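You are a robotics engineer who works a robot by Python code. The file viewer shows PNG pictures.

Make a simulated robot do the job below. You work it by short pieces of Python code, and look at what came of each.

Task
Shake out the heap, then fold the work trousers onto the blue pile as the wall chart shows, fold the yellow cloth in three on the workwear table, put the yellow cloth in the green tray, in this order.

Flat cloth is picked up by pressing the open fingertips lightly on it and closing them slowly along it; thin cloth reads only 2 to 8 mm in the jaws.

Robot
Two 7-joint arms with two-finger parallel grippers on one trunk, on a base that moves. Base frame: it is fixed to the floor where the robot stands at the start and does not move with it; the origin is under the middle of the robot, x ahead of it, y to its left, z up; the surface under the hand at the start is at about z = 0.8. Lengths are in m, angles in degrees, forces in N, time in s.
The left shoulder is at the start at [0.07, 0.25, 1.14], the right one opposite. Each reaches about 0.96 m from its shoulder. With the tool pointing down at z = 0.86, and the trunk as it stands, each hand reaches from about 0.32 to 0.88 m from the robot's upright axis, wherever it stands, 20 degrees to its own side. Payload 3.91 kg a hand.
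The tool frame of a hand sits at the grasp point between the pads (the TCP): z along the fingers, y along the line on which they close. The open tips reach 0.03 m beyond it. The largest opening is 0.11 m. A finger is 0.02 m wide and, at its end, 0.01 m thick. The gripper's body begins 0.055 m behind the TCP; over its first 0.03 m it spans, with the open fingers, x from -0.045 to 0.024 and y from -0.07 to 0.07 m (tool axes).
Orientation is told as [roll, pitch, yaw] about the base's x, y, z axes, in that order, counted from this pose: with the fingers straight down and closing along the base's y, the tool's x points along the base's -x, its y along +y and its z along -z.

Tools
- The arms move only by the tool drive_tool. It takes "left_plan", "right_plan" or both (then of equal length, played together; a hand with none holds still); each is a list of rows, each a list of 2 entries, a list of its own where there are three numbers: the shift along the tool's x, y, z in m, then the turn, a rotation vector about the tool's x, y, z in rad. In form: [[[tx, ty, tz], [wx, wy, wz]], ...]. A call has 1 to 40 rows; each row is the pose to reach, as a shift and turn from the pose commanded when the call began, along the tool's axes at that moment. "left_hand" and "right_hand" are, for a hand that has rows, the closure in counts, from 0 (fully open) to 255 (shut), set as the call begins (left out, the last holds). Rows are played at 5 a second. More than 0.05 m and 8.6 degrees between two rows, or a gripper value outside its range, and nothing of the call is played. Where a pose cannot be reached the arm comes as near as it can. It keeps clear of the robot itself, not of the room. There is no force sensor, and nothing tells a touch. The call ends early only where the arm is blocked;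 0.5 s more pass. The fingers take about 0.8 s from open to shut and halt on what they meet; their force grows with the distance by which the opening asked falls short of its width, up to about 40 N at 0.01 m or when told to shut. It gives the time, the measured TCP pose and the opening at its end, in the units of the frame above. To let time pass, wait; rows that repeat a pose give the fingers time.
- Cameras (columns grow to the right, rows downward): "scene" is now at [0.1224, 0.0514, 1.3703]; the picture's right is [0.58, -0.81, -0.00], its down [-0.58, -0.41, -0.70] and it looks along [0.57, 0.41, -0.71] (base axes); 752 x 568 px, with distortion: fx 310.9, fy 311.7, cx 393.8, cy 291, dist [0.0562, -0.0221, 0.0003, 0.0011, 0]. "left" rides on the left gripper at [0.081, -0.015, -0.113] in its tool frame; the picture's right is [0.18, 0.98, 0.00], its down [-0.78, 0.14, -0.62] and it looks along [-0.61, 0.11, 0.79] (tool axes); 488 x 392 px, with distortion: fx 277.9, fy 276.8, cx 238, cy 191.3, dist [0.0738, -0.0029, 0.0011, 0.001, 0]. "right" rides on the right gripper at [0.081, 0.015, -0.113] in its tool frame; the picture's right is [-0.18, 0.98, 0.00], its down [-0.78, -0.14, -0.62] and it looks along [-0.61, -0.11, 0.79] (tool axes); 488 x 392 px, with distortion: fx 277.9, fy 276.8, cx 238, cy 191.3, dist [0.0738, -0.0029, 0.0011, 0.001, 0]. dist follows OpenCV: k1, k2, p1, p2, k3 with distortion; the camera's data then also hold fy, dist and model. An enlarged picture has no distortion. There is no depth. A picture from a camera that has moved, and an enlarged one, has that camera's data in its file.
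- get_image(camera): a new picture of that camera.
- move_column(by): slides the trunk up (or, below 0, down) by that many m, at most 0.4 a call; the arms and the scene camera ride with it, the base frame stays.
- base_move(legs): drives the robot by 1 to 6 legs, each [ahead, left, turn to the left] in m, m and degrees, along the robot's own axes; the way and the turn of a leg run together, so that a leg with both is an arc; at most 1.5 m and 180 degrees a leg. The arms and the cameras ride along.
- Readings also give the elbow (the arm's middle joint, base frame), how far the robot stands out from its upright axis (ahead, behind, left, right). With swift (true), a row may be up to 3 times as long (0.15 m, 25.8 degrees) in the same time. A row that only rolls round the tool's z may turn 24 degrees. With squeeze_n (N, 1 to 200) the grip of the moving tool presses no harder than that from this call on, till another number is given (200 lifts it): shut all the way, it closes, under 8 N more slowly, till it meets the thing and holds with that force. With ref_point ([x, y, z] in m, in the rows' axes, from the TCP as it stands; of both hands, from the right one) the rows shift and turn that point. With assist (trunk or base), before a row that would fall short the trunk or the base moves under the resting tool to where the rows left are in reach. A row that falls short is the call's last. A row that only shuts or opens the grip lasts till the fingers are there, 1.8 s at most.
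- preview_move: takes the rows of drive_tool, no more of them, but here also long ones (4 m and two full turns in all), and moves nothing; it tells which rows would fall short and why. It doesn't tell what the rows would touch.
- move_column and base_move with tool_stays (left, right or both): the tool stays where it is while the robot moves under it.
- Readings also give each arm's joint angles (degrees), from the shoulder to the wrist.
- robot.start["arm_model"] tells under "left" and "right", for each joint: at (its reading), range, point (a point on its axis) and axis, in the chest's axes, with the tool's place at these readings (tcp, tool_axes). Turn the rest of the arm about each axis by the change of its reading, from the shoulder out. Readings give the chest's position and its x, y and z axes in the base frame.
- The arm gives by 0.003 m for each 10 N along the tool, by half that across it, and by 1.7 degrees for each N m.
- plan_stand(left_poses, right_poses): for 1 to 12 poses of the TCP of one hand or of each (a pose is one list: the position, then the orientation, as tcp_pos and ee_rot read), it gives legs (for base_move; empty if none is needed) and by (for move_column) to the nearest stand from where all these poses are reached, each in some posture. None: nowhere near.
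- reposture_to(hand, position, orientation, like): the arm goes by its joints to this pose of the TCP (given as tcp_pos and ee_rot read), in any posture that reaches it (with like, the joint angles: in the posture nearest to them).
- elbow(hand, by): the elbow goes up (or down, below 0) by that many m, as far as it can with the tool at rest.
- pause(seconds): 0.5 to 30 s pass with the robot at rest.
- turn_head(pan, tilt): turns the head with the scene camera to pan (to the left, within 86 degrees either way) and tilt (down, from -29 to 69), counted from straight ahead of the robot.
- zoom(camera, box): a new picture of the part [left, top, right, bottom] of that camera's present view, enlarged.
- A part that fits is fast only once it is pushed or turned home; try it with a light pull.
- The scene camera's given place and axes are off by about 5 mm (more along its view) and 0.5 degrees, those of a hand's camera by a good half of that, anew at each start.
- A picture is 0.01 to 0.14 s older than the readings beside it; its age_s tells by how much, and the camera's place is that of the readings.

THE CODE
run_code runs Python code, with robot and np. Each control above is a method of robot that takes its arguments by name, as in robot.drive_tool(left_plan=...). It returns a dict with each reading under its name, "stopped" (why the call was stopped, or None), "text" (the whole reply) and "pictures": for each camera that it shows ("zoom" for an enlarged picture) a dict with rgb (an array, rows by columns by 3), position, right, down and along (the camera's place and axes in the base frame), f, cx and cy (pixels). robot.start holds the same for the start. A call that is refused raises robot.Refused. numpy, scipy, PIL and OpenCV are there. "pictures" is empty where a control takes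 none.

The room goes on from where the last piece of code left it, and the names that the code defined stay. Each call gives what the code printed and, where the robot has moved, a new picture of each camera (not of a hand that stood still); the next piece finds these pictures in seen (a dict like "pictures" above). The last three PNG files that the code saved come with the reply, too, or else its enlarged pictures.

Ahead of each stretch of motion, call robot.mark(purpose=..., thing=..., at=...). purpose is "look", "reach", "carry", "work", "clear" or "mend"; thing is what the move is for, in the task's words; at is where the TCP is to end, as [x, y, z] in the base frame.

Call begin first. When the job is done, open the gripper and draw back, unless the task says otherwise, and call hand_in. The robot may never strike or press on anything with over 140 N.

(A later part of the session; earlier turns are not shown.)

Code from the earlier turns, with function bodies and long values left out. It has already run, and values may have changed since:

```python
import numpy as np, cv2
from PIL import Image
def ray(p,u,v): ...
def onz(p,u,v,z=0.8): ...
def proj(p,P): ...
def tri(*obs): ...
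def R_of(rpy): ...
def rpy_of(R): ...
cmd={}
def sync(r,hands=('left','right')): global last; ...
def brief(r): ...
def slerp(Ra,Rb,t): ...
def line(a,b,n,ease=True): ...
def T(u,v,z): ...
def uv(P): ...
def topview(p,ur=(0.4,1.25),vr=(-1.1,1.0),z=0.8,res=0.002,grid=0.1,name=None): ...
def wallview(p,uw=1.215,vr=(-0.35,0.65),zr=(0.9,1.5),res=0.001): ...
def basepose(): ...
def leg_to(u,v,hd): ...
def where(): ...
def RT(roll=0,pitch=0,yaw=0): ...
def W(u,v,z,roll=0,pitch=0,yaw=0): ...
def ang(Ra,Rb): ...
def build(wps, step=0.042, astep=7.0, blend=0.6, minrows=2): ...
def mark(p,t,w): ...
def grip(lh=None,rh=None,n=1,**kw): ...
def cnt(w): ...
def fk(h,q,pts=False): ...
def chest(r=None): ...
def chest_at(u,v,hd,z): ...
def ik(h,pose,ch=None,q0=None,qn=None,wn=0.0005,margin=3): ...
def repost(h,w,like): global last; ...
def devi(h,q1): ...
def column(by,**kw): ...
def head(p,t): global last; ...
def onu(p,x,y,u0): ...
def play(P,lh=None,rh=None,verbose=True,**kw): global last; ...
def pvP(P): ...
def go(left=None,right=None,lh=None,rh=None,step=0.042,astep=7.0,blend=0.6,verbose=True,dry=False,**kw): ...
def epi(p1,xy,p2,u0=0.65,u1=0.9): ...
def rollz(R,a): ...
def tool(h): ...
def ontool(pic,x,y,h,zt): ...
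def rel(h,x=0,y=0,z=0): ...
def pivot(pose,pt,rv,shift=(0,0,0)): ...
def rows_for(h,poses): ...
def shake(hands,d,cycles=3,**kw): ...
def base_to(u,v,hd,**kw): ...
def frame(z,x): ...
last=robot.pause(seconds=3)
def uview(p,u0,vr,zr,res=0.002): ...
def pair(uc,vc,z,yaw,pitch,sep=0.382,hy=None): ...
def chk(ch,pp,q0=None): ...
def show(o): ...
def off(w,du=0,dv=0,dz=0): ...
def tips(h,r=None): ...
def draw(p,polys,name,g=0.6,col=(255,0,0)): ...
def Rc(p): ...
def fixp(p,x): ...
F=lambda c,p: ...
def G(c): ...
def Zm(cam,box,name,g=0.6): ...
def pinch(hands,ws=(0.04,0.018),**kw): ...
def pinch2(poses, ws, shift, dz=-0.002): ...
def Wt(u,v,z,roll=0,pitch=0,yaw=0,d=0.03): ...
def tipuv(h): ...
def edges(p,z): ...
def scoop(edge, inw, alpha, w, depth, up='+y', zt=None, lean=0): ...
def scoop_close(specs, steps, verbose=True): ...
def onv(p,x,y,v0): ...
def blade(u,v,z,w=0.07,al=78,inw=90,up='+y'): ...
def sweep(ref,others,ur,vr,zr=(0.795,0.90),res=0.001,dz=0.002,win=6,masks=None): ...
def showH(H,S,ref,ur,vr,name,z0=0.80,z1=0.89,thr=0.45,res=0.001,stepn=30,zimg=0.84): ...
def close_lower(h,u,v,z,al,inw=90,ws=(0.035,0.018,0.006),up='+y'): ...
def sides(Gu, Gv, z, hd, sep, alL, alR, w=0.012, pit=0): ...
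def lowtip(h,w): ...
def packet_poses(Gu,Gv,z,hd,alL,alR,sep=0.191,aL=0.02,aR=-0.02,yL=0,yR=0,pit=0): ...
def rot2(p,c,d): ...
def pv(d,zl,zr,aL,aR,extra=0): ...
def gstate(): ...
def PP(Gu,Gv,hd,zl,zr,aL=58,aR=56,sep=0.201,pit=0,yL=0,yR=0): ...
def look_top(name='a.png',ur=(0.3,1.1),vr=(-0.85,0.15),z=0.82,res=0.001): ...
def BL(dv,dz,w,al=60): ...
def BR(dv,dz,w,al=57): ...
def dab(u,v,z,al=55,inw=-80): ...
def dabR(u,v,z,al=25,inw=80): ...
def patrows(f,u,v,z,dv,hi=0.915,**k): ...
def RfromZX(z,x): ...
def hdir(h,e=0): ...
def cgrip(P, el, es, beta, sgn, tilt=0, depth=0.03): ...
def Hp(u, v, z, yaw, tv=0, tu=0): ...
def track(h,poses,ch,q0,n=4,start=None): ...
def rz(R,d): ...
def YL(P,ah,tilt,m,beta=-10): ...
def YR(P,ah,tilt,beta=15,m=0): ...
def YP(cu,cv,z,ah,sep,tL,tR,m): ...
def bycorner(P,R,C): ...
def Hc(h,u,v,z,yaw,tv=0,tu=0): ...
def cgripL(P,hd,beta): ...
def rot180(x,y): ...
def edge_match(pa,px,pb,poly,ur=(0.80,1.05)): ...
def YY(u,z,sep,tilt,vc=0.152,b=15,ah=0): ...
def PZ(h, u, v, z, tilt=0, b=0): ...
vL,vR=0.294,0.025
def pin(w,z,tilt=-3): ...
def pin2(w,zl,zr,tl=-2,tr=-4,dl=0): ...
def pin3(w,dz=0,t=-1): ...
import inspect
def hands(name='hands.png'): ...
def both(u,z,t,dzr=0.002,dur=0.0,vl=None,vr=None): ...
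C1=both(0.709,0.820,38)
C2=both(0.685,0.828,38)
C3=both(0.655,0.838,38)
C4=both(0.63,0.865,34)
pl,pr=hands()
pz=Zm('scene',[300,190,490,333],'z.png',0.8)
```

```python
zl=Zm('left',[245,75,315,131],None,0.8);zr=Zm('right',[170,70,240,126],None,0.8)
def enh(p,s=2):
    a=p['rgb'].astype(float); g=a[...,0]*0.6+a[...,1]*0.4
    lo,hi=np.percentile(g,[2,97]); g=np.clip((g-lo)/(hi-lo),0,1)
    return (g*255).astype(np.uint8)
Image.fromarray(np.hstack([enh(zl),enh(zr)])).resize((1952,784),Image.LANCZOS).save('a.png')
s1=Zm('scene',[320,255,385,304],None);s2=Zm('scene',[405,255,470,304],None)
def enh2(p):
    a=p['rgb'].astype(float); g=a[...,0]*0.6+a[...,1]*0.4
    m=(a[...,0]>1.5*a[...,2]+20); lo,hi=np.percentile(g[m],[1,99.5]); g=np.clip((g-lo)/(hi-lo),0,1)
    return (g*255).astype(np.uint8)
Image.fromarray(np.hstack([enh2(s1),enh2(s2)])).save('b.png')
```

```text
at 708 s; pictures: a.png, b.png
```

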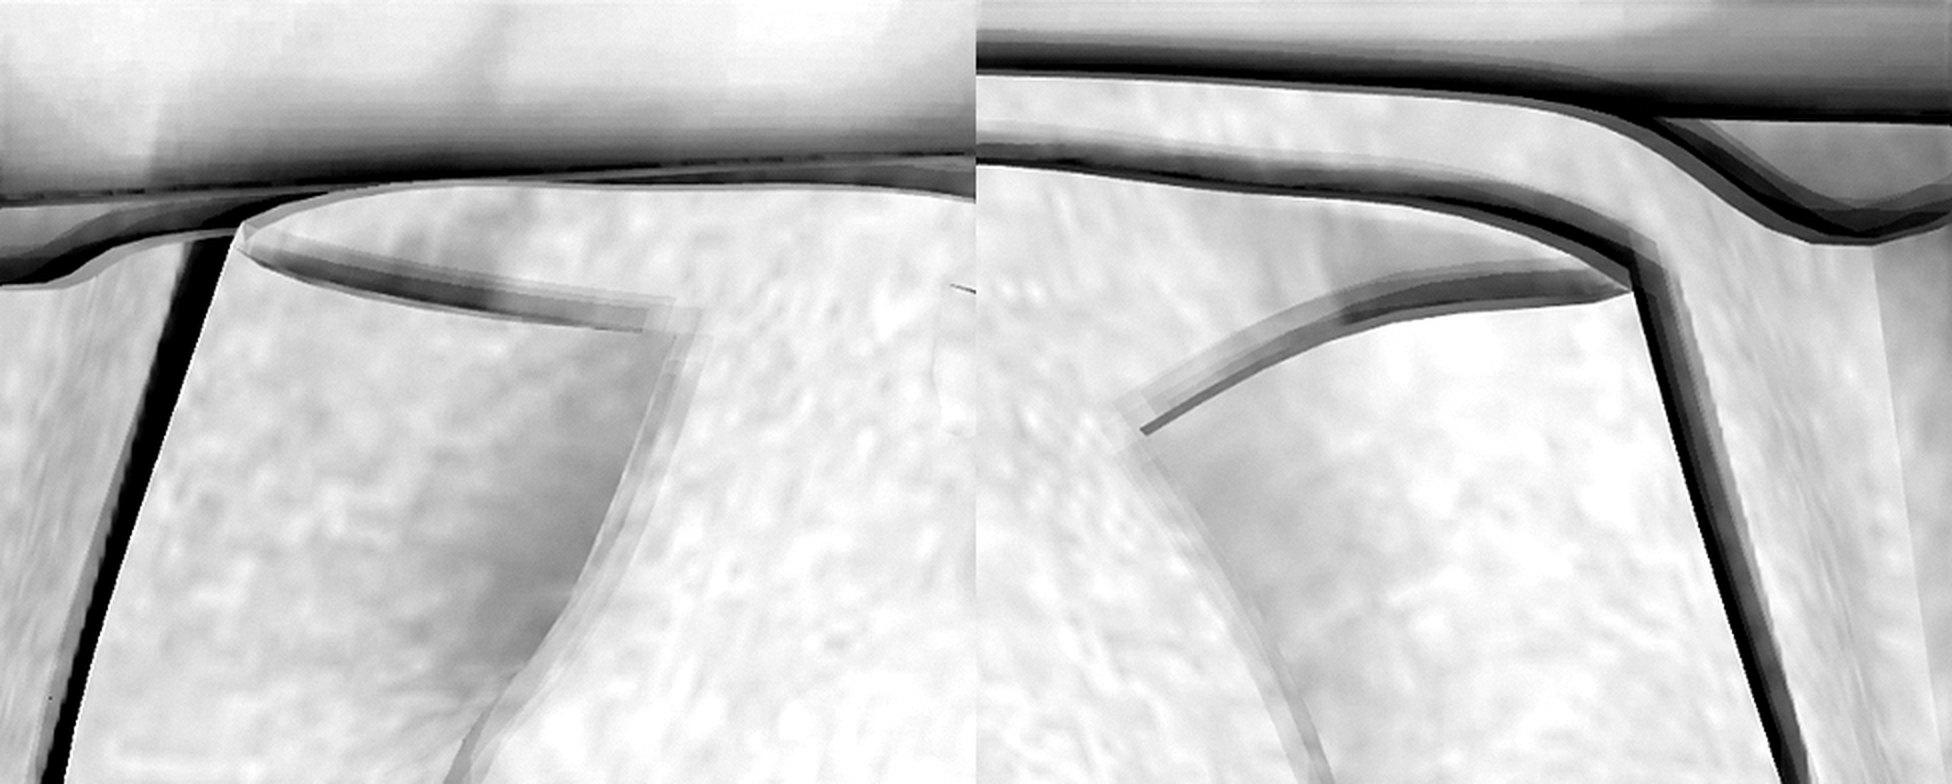

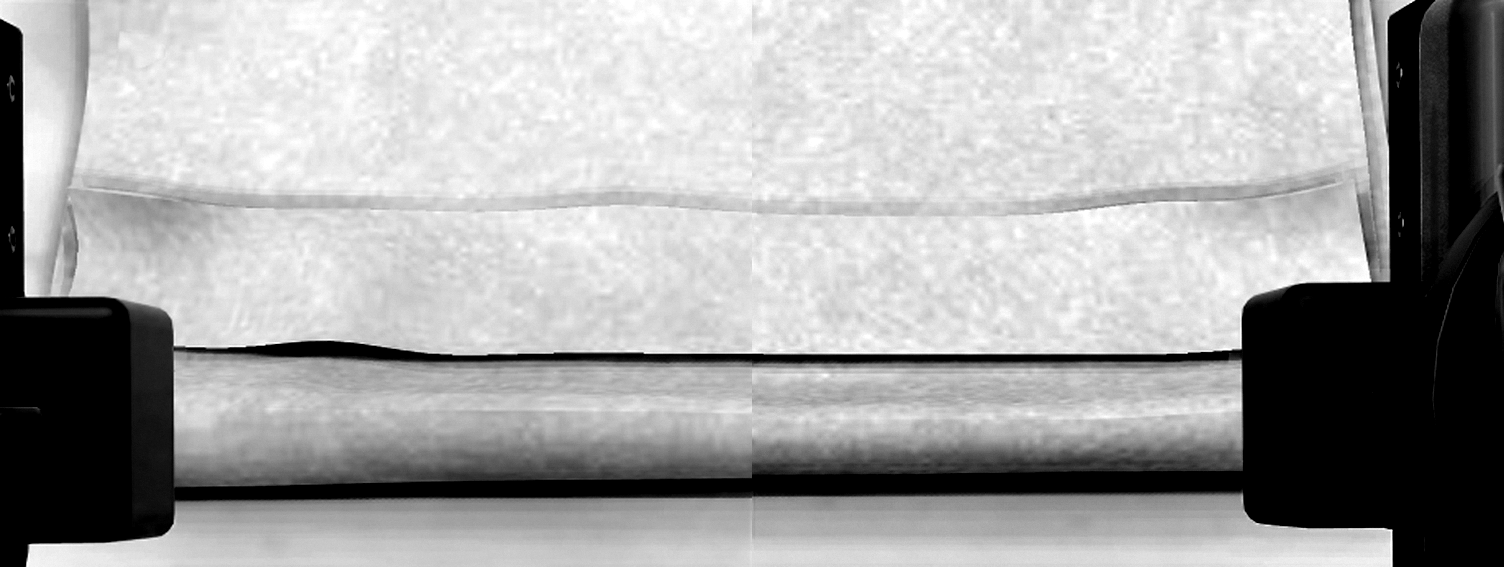

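```python
print('L corner',tri((zl,336,167.5),(s1,72,190)))
print('R corner',tri((zr,83,216),(s2,600,181)))
def tu(*a):
    o=tri(*a); 
    return o
for z in (0.808,0.812,0.816):
    print(z,'L crease',uv(onz(zl,121,120,z)).round(4),'R crease',uv(onz(zr,328,143,z)).round(4))
    print('   free edge',[uv(onz(s1,x,y,z)).round(4).tolist() for x,y in((240,207),(460,212),(620,205))],[uv(onz(s2,x,y,z)).round(4).tolist() for x,y in((250,215),(440,200))])
    print('   crease',[uv(onz(s1,x,y,z)).round(4).tolist() for x,y in((200,347),(325,341),(460,354))],[uv(onz(s2,x,y,z)).round(4).tolist() for x,y in((250,354),(470,350))])
```

```text
L corner (array([0.6391, 0.4436, 0.8201]), [7.490506320602063e-05, 7.490506320603797e-05])
R corner (array([0.6962, 0.1656, 0.8219]), [0.00023703705408074046, 0.000237037054080567])
0.808 L crease [0.6926 0.3035 0.808 ] R crease [0.6876 0.0134 0.808 ]
   free edge [[0.7224, 0.2722, 0.808], [0.7208, 0.2299, 0.808], [0.7223, 0.1993, 0.808]] [[0.7189, 0.0819, 0.808], [0.7223, 0.0453, 0.808]]
   crease [[0.6893, 0.2766, 0.808], [0.6905, 0.2534, 0.808], [0.6873, 0.228, 0.808]] [[0.6862, 0.084, 0.808], [0.6868, 0.043, 0.808]]
0.812 L crease [0.689  0.3052 0.812 ] R crease [0.6841 0.0117 0.812 ]
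   free edge [[0.7192, 0.2713, 0.812], [0.7177, 0.2294, 0.812], [0.7191, 0.199, 0.812]] [[0.7158, 0.0824, 0.812], [0.7192, 0.0461, 0.812]]
   crease [[0.6864, 0.2757, 0.812], [0.6876, 0.2527, 0.812], [0.6844, 0.2275, 0.812]] [[0.6834, 0.0846, 0.812], [0.684, 0.0439, 0.812]]
0.816 L crease [0.6853 0.3068 0.816 ] R crease [0.6805 0.01   0.816 ]
   free edge [[0.7161, 0.2704, 0.816], [0.7146, 0.2288, 0.816], [0.716, 0.1987, 0.816]] [[0.7127, 0.083, 0.816], [0.716, 0.0469, 0.816]]
   crease [[0.6835, 0.2748, 0.816], [0.6847, 0.2519, 0.816], [0.6816, 0.2269, 0.816]] [[0.6805, 0.0851, 0.816], [0.6811, 0.0447, 0.816]]
at 708 s; pictures: none, as the robot has not moved
```

```python
cL=uv(tri((zl,336,167.5),(s1,72,190))[0]); cR=uv(tri((zr,83,216),(s2,600,181))[0]); print(cL,cR)
# check with the far fold corners, seen by both
print('far L',uv(tri((pl,354,91),(pz,112,212))[0]),'far R',uv(tri((pr,117,84),(pz,618,206))[0]))
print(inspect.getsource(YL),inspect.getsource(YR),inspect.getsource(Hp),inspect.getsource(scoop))
```

```text
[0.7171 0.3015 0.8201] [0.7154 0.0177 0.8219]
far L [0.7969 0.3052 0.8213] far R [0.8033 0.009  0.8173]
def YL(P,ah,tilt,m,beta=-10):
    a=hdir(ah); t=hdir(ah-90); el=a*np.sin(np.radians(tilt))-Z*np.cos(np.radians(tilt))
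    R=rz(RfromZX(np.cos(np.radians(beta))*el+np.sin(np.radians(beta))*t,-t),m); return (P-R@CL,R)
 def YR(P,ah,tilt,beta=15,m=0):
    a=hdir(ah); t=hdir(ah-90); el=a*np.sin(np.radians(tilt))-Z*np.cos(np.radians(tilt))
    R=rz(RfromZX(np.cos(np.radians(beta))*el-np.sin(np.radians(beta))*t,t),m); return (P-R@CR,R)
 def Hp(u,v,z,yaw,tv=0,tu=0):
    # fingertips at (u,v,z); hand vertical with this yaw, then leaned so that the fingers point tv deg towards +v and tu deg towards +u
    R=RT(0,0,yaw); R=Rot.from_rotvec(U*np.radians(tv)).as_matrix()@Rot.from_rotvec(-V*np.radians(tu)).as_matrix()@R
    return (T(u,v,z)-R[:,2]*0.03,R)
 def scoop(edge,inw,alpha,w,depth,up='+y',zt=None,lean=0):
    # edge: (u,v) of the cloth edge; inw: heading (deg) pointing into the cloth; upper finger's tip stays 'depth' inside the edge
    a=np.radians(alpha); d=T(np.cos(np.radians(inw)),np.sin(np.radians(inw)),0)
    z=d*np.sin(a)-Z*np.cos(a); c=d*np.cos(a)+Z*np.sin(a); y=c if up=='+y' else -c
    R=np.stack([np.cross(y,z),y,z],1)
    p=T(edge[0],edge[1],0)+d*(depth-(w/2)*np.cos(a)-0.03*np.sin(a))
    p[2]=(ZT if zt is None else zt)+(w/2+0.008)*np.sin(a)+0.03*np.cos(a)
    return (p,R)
at 708 s; pictures: none, as the robot has not moved
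```

```python
def HK(h,ue,ze,w,t,v=None):
    # pose by the inner tip edge of the far finger
    a=np.radians(t); c=np.array([-np.cos(a),-np.sin(a)])
    v=({'left':0.297,'right':0.022}[h] if v is None else v)
    return PZ(h,ue+c[0]*w/2,v,ze+c[1]*w/2,t)
w0=0.024
pre={h:HK(h,0.729,0.833,w0,-42) for h in ('left','right')}
fin={h:HK(h,0.709,0.8135,w0,-42) for h in ('left','right')}
via=both(0.685,0.875,0)
for h in pre:
    for o in track(h,[via[h],pre[h],fin[h]],chest(),last[h+'_joint angles'],5,cmd[h]):
        print(h,np.round(o[0]),round(o[1],4),round(o[2],2),np.round(o[3],3))
go(left=[via['left'],pre['left'],fin['left']],right=[via['right'],pre['right'],fin['right']],dry=True)
```

```text
left [ 105.   36. -116.  113.   95.  -70.  -17.] 0.0 0.0 [0.56 0.62 1.22]
left [  90.   23. -111.   71.  127. -100.  -46.] 0.0 0.0 [0.62 0.54 1.13]
left [  88.   24. -112.   75.  126.  -97.  -44.] 0.0 0.0 [0.61 0.55 1.12]
right [ 81.  37. -86. 112.  83. -92. -16.] 0.0 0.0 [ 0.56 -0.33  1.09]
right [  76.   23.  -86.   70.  110. -112.  -38.] 0.0 0.0 [ 0.6  -0.23  1.05]
right [  74.   24.  -86.   74.  109. -110.  -36.] 0.0 0.0 [ 0.6  -0.25  1.04]
every row is in reach
at 708 s; pictures: scene
```

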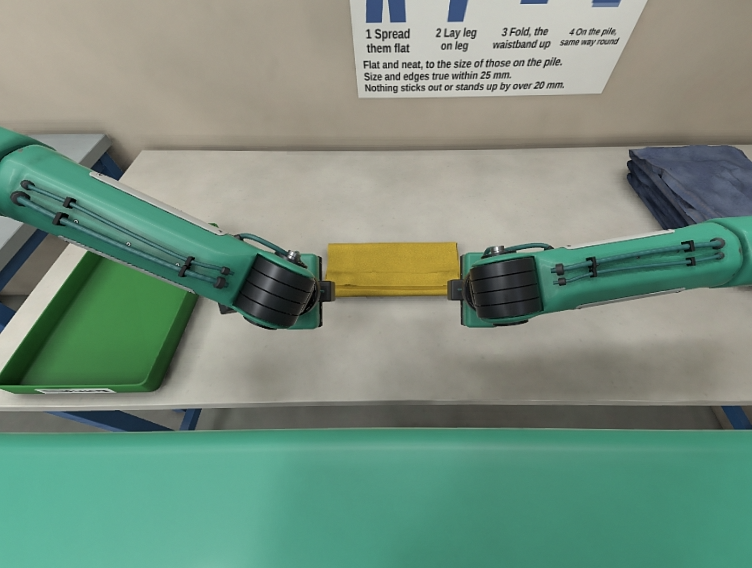

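```python
pre={h:HK(h,0.738,0.834,w0,-42) for h in ('left','right')}
pre2={h:HK(h,0.727,0.8165,w0,-42) for h in ('left','right')}
mark('mend','yellow cloth',pre2['right'])
go(left=[via['left'],pre['left']],right=[via['right'],pre['right']],lh=cnt(w0),rh=cnt(w0),verbose=False)
play({h:line(cmd[h],pre2[h],3) for h in pre2})
pl,pr=hands()
zl=Zm('left',[170,80,310,192],'zl.png',0.8);zr=Zm('right',[165,75,305,187],'zr.png',0.8)
```

```text
base uv [0.1706 0.1513] hd -0.1 chest z 1.1425
  left uvz [0.7388 0.2976 0.849 ] rpy(table) [-42.    0.  -90.2] w 0.0241 q [91.0, 21.8, -116.1, 71.7, 129.2, -96.1, -47.3]
  right uvz [0.7387 0.021  0.8452] rpy(table) [42.  -0.1 89.9] w 0.0244 q [81.1, 23.2, -98.6, 70.9, 117.3, -104.0, -41.1]
  err {'left': [0.0006, 0.0006, 0.0022], 'right': [0.0005, -0.001, -0.0016]} t 712.3
at 712 s; pictures: scene, right, left, hands.png, zl.png, zr.png
```

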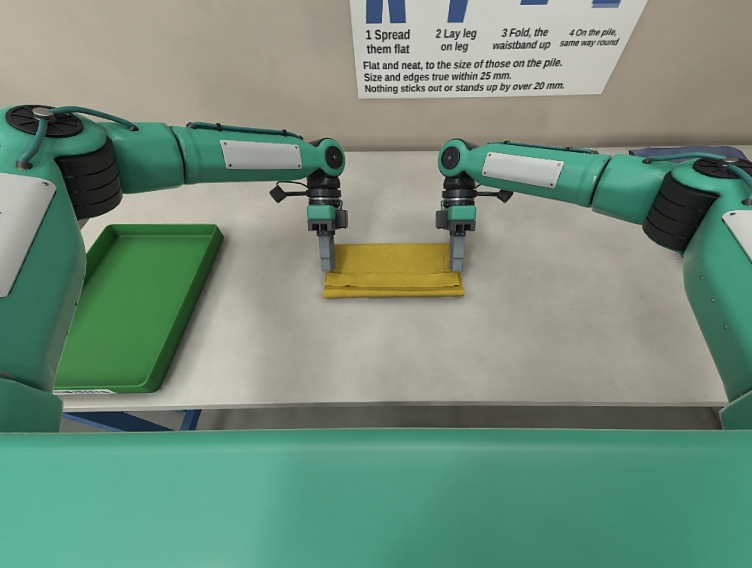

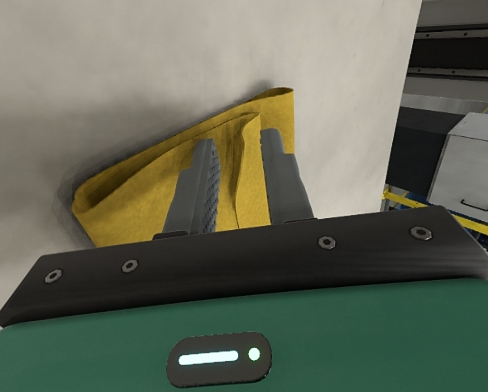

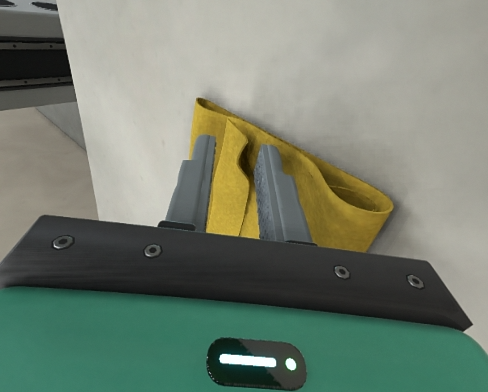

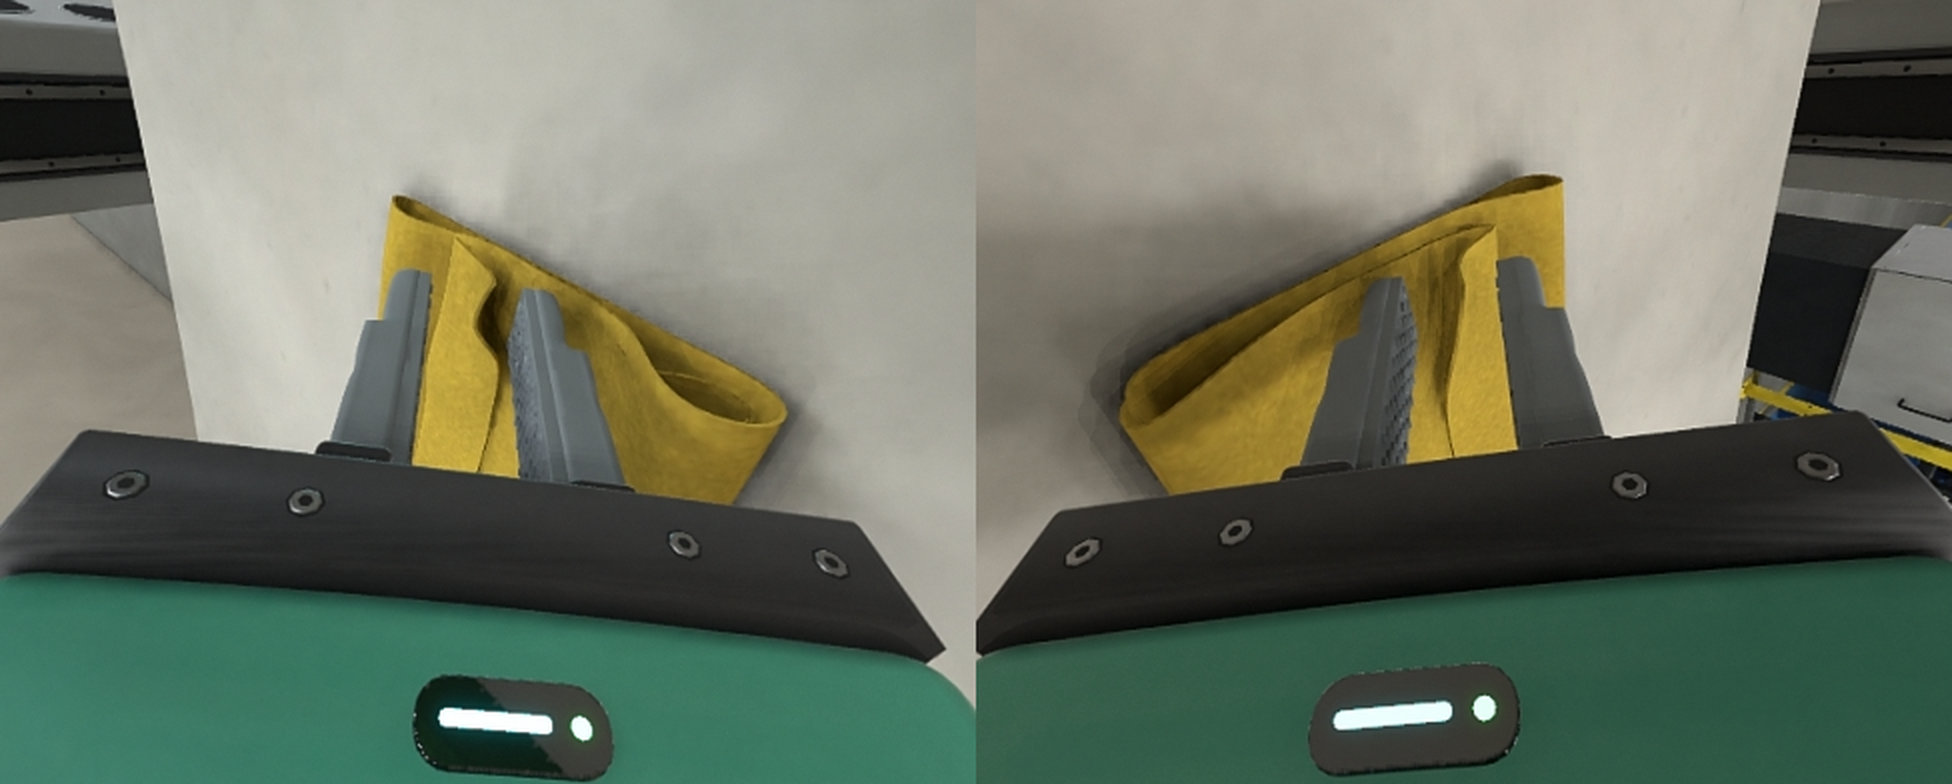

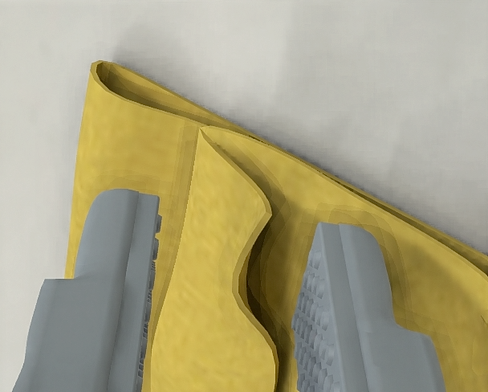

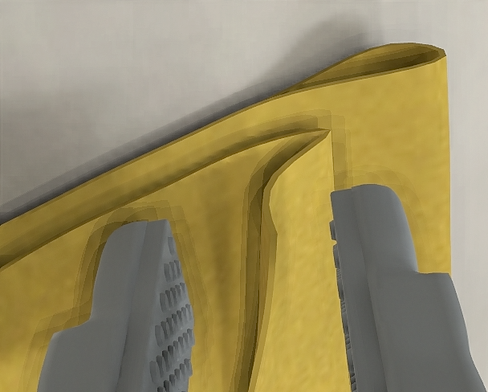

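```python
o=tri((zl,270,213),(s1,72,190));print(uv(o[0]),o[1])
o=tri((zr,268,195),(s2,600,181));print(uv(o[0]),o[1])
for nm,p,pts in(('L',zl,[(270,213),(255,240),(238,283),(255,320),(275,360)]),('R',zr,[(275,175),(268,195),(270,240),(262,300),(250,385)])):
    print(nm,[np.round(onu(p,x,y,0.717),4).tolist() for x,y in pts])
for nm,p,pts in(('Lfinger',zl,[(320,224)]),('Rfinger',zr,[(168,222)])):
    print(nm,[np.round(onv(p,x,y,0.3076 if nm[0]=='L' else 0.011),4).tolist() for x,y in pts])
pz=Zm('scene',[305,225,485,310],'z.png',0.8)
```

```text
[0.719  0.302  0.8179] [0.00022079368920644956, 0.00022079368920644476]
[0.7116 0.0146 0.8238] [0.004265201676857067, 0.004265201676857124]
L [[0.717, 0.2999, 0.8148], [0.717, 0.2953, 0.8176], [0.717, 0.2872, 0.8199], [0.717, 0.276, 0.812], [0.717, 0.2618, 0.8014]]
R [[0.717, 0.0012, 0.835], [0.717, 0.0051, 0.8325], [0.717, 0.0132, 0.8309], [0.717, 0.0262, 0.8257], [0.717, 0.0485, 0.8166]]
Lfinger [[0.7322, 0.3076, 0.8229]]
Rfinger [[0.7242, 0.011, 0.8146]]
at 712 s; pictures: z.png
```

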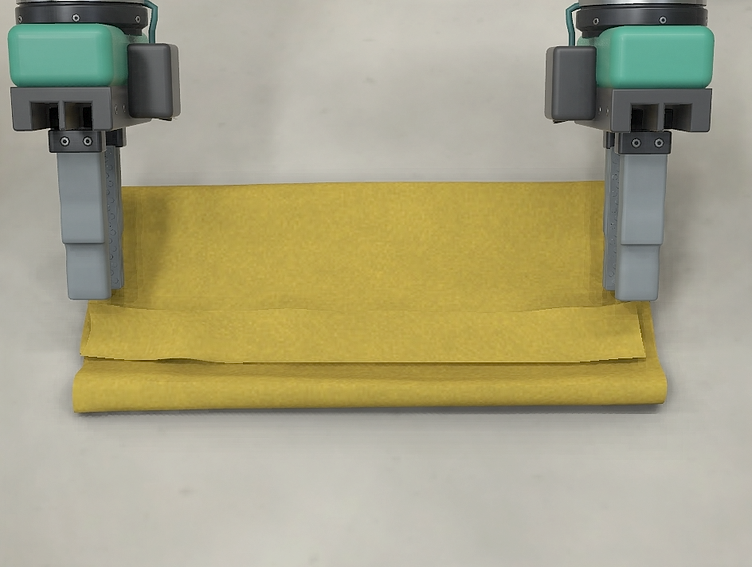

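```python
s1=Zm('scene',[315,258,363,294],None);s2=Zm('scene',[428,258,476,294],None)
Image.fromarray(np.hstack([enh2(s1),enh2(s2)])).save('b.png')
zl=Zm('left',[215,105,285,161],None,0.8);zr=Zm('right',[200,100,270,156],None,0.8)
Image.fromarray(np.hstack([enh2(zl),enh2(zr)])).resize((1952,784),Image.LANCZOS).save('a.png')
```

```text
at 712 s; pictures: b.png, a.png
```

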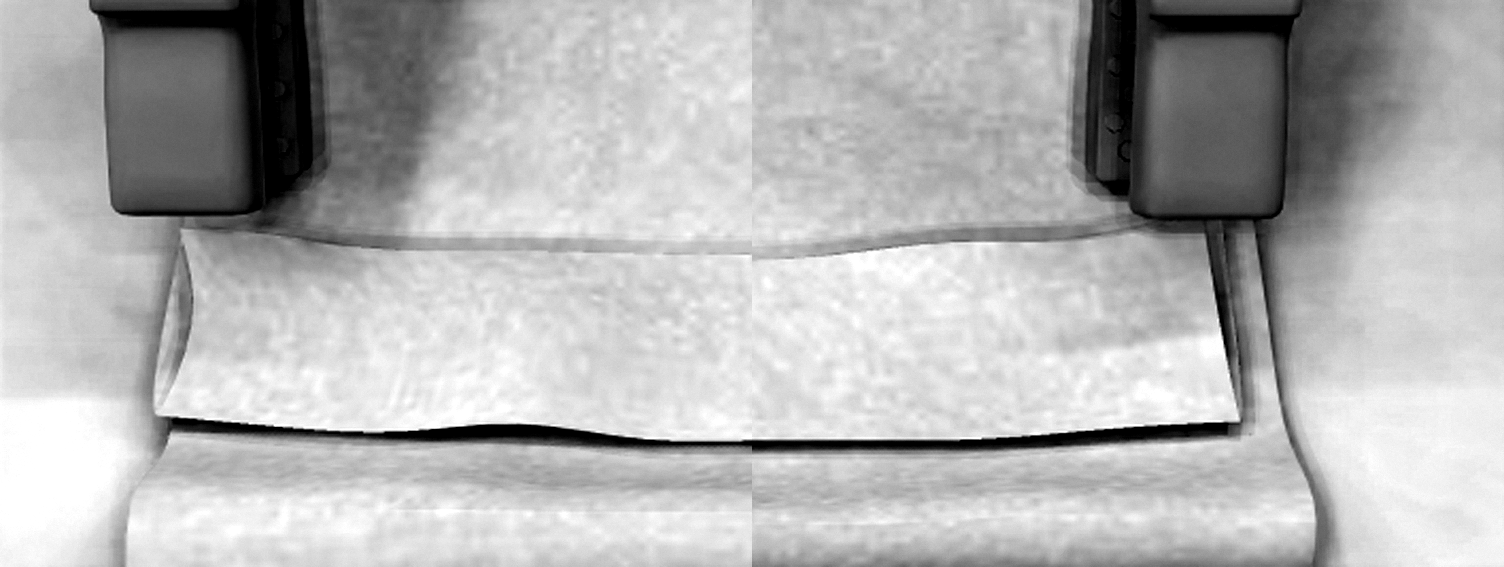

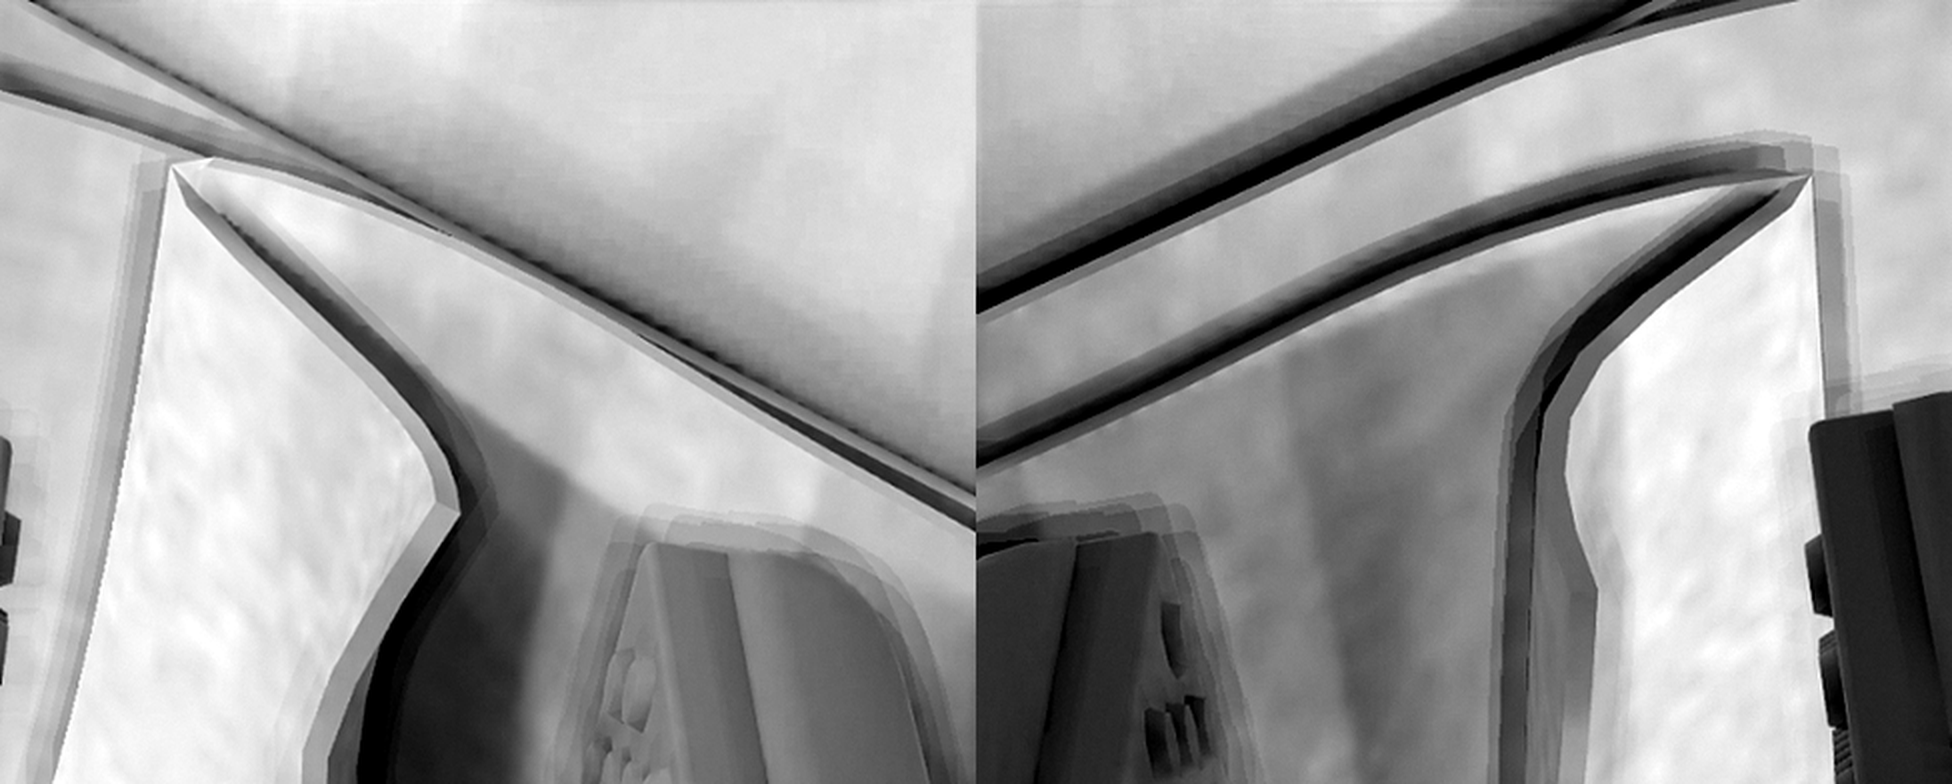

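```python
zc={'left':0.8112,'right':0.8155}; vv={'left':0.293,'right':0.024}
a={h:HK(h,0.723,zc[h],w0,-42,vv[h]) for h in zc}
b={h:HK(h,0.707,zc[h],w0,-42,vv[h]) for h in zc}
mark('mend','yellow cloth',b['right'])
play({h:line(cmd[h],a[h],2,False)+line(a[h],b[h],4,False) for h in a})
pl,pr=hands()
zl=Zm('left',[170,80,310,192],'zl.png',0.8);zr=Zm('right',[165,75,305,187],'zr.png',0.8)
```

```text
base uv [0.1706 0.1513] hd -0.1 chest z 1.1424
  left uvz [0.7174 0.292  0.844 ] rpy(table) [-42.    0.1 -90.2] w 0.0241 q [90.8, 23.2, -115.7, 76.3, 128.5, -93.9, -44.6]
  right uvz [0.7181 0.0235 0.8437] rpy(table) [41.9  0.  89.7] w 0.0244 q [80.7, 24.9, -98.2, 75.7, 117.3, -102.6, -38.3]
  err {'left': [-0.0008, -0.001, 0.0025], 'right': [-0.0001, -0.0005, -0.0021]} t 714.0
at 714 s; pictures: scene, right, left, hands.png, zl.png, zr.png
```

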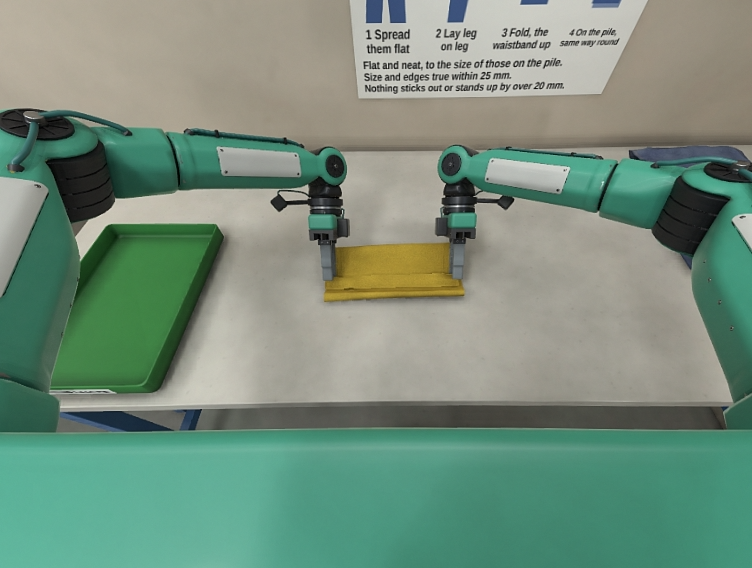

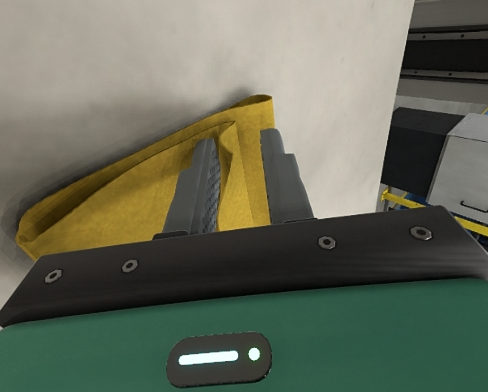

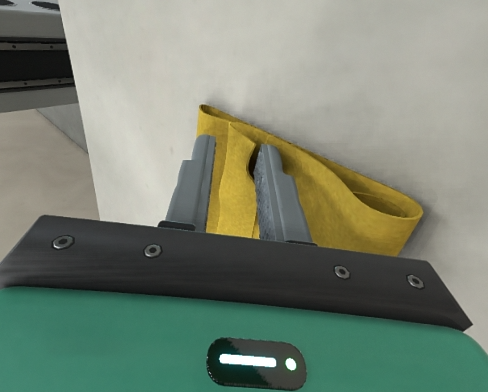

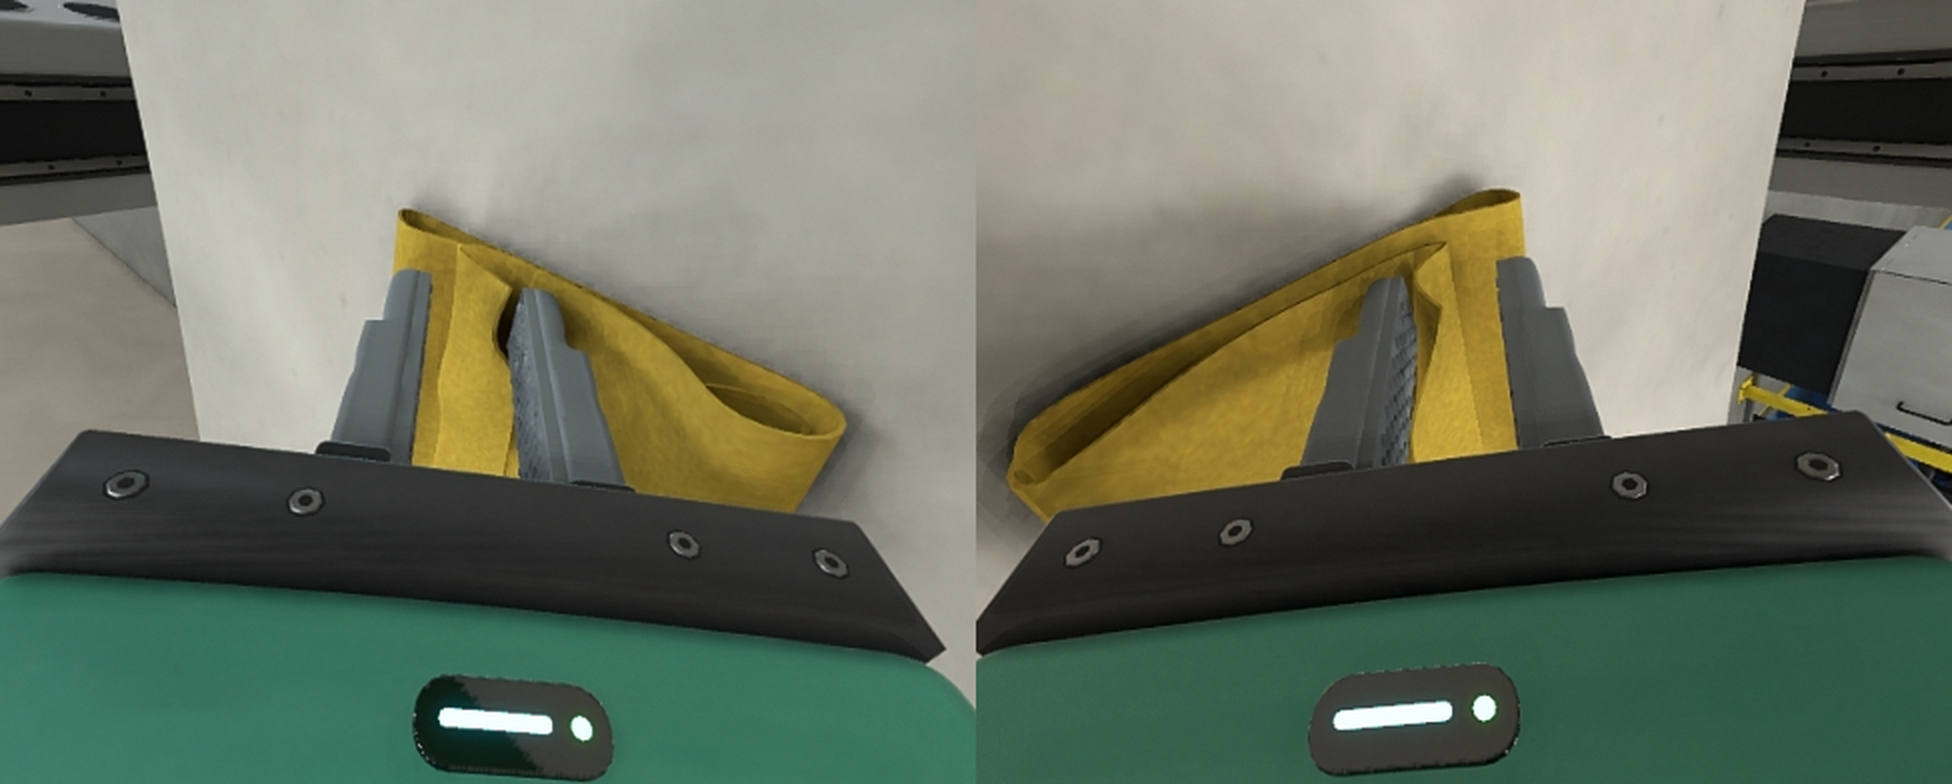

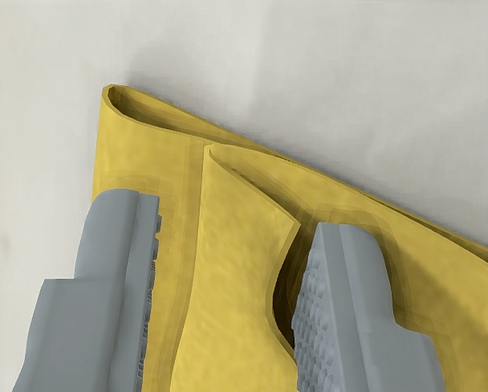

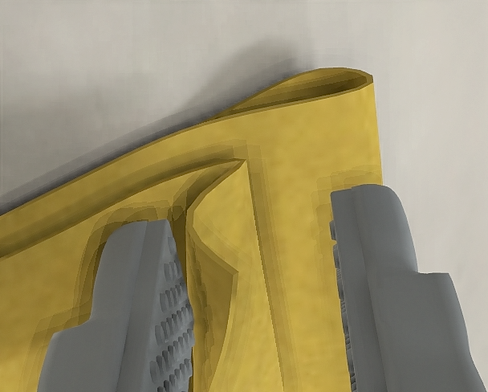

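```python
s1=Zm('scene',[315,266,363,302],None);s2=Zm('scene',[428,262,476,298],None)
Image.fromarray(np.hstack([enh2(s1),enh2(s2)])).save('b.png')
zl=Zm('left',[215,120,295,184],None,0.8);zr=Zm('right',[190,115,270,179],None,0.8)
Image.fromarray(np.hstack([zl['rgb'],zr['rgb']])).resize((1952,784),Image.LANCZOS).save('a.png')
```

```text
at 714 s; pictures: b.png, a.png
```

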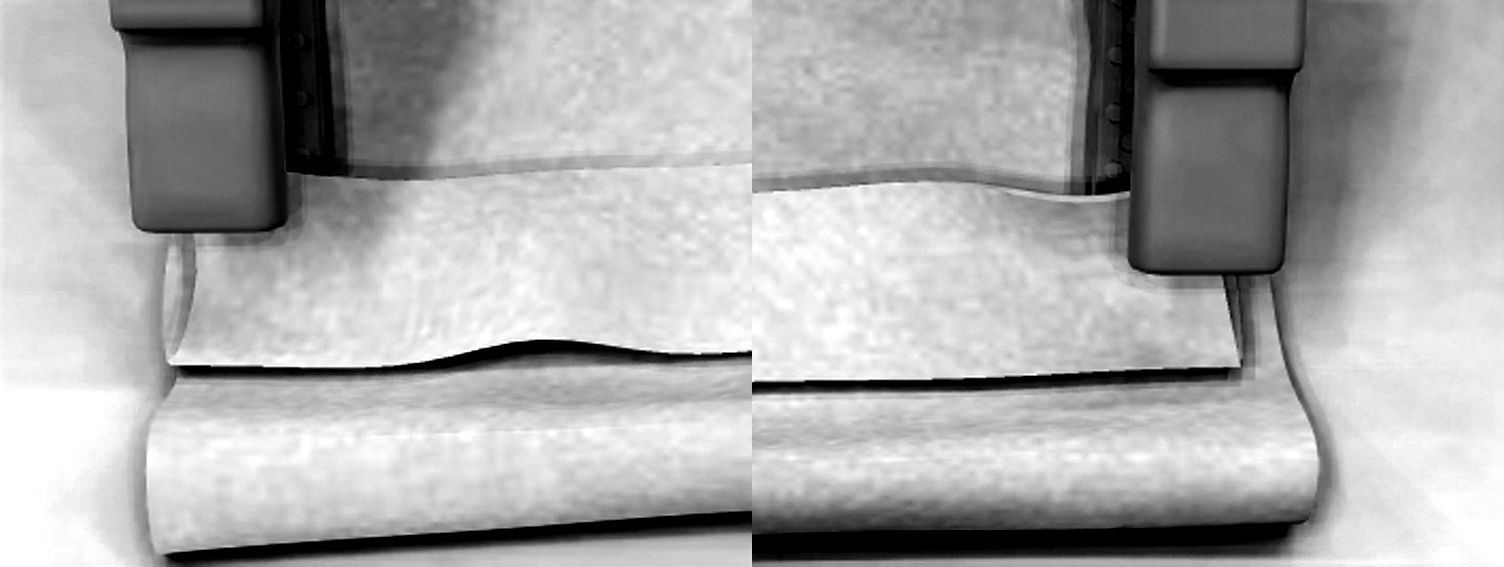

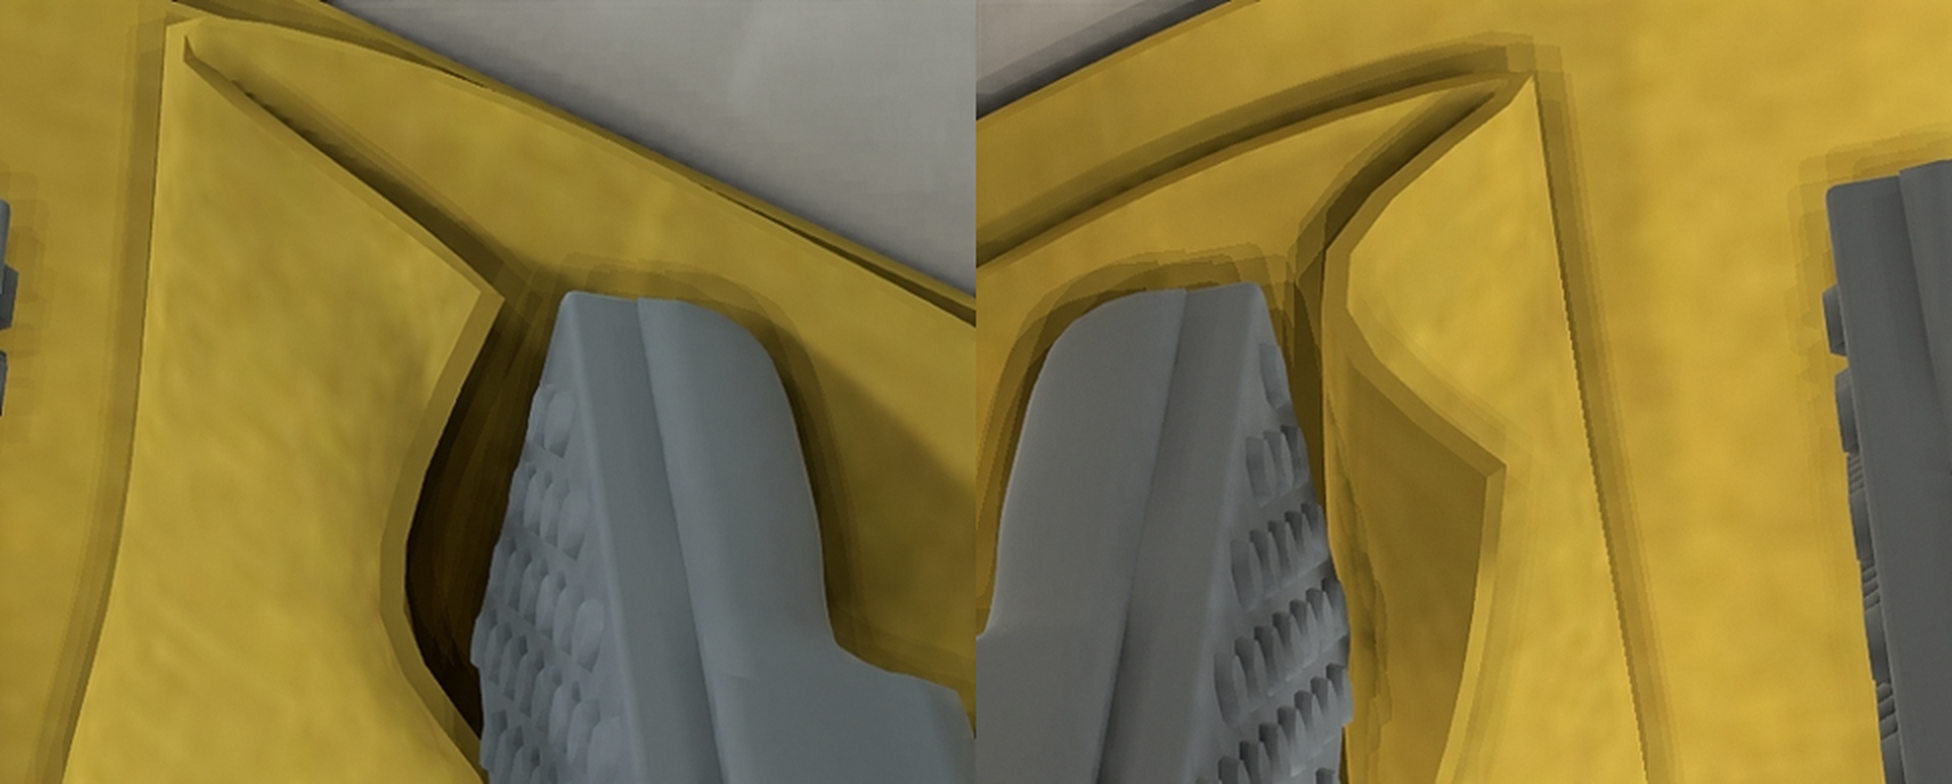

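```python
bR=HK('right',0.7065,0.8165,0.002,-42,0.024)
bL=HK('left',0.699,0.8215,w0,-42,0.293)
play({'left':line(cmd['left'],bL,4,False),'right':line(cmd['right'],bR,2,False)+[bR]*2},None,255)
pl,pr=hands()
zl=Zm('left',[170,80,310,192],'zl.png',0.8);pz=Zm('scene',[305,235,485,320],'z.png',0.8)
```

```text
base uv [0.1706 0.1513] hd -0.1 chest z 1.1424
  left uvz [0.7098 0.2928 0.8532] rpy(table) [-42.    0.  -90.2] w 0.0241 q [91.7, 24.3, -115.2, 78.9, 128.7, -93.8, -43.1]
  right uvz [0.7255 0.0236 0.8374] rpy(table) [42.   0.  89.8] w 0.0016 q [80.1, 23.9, -98.3, 73.2, 116.7, -103.0, -39.7]
  err {'left': [-0.0004, -0.0002, 0.0014], 'right': [-0.0003, -0.0004, -0.0021]} t 715.2
at 715 s; pictures: scene, right, left, hands.png, zl.png, z.png
```

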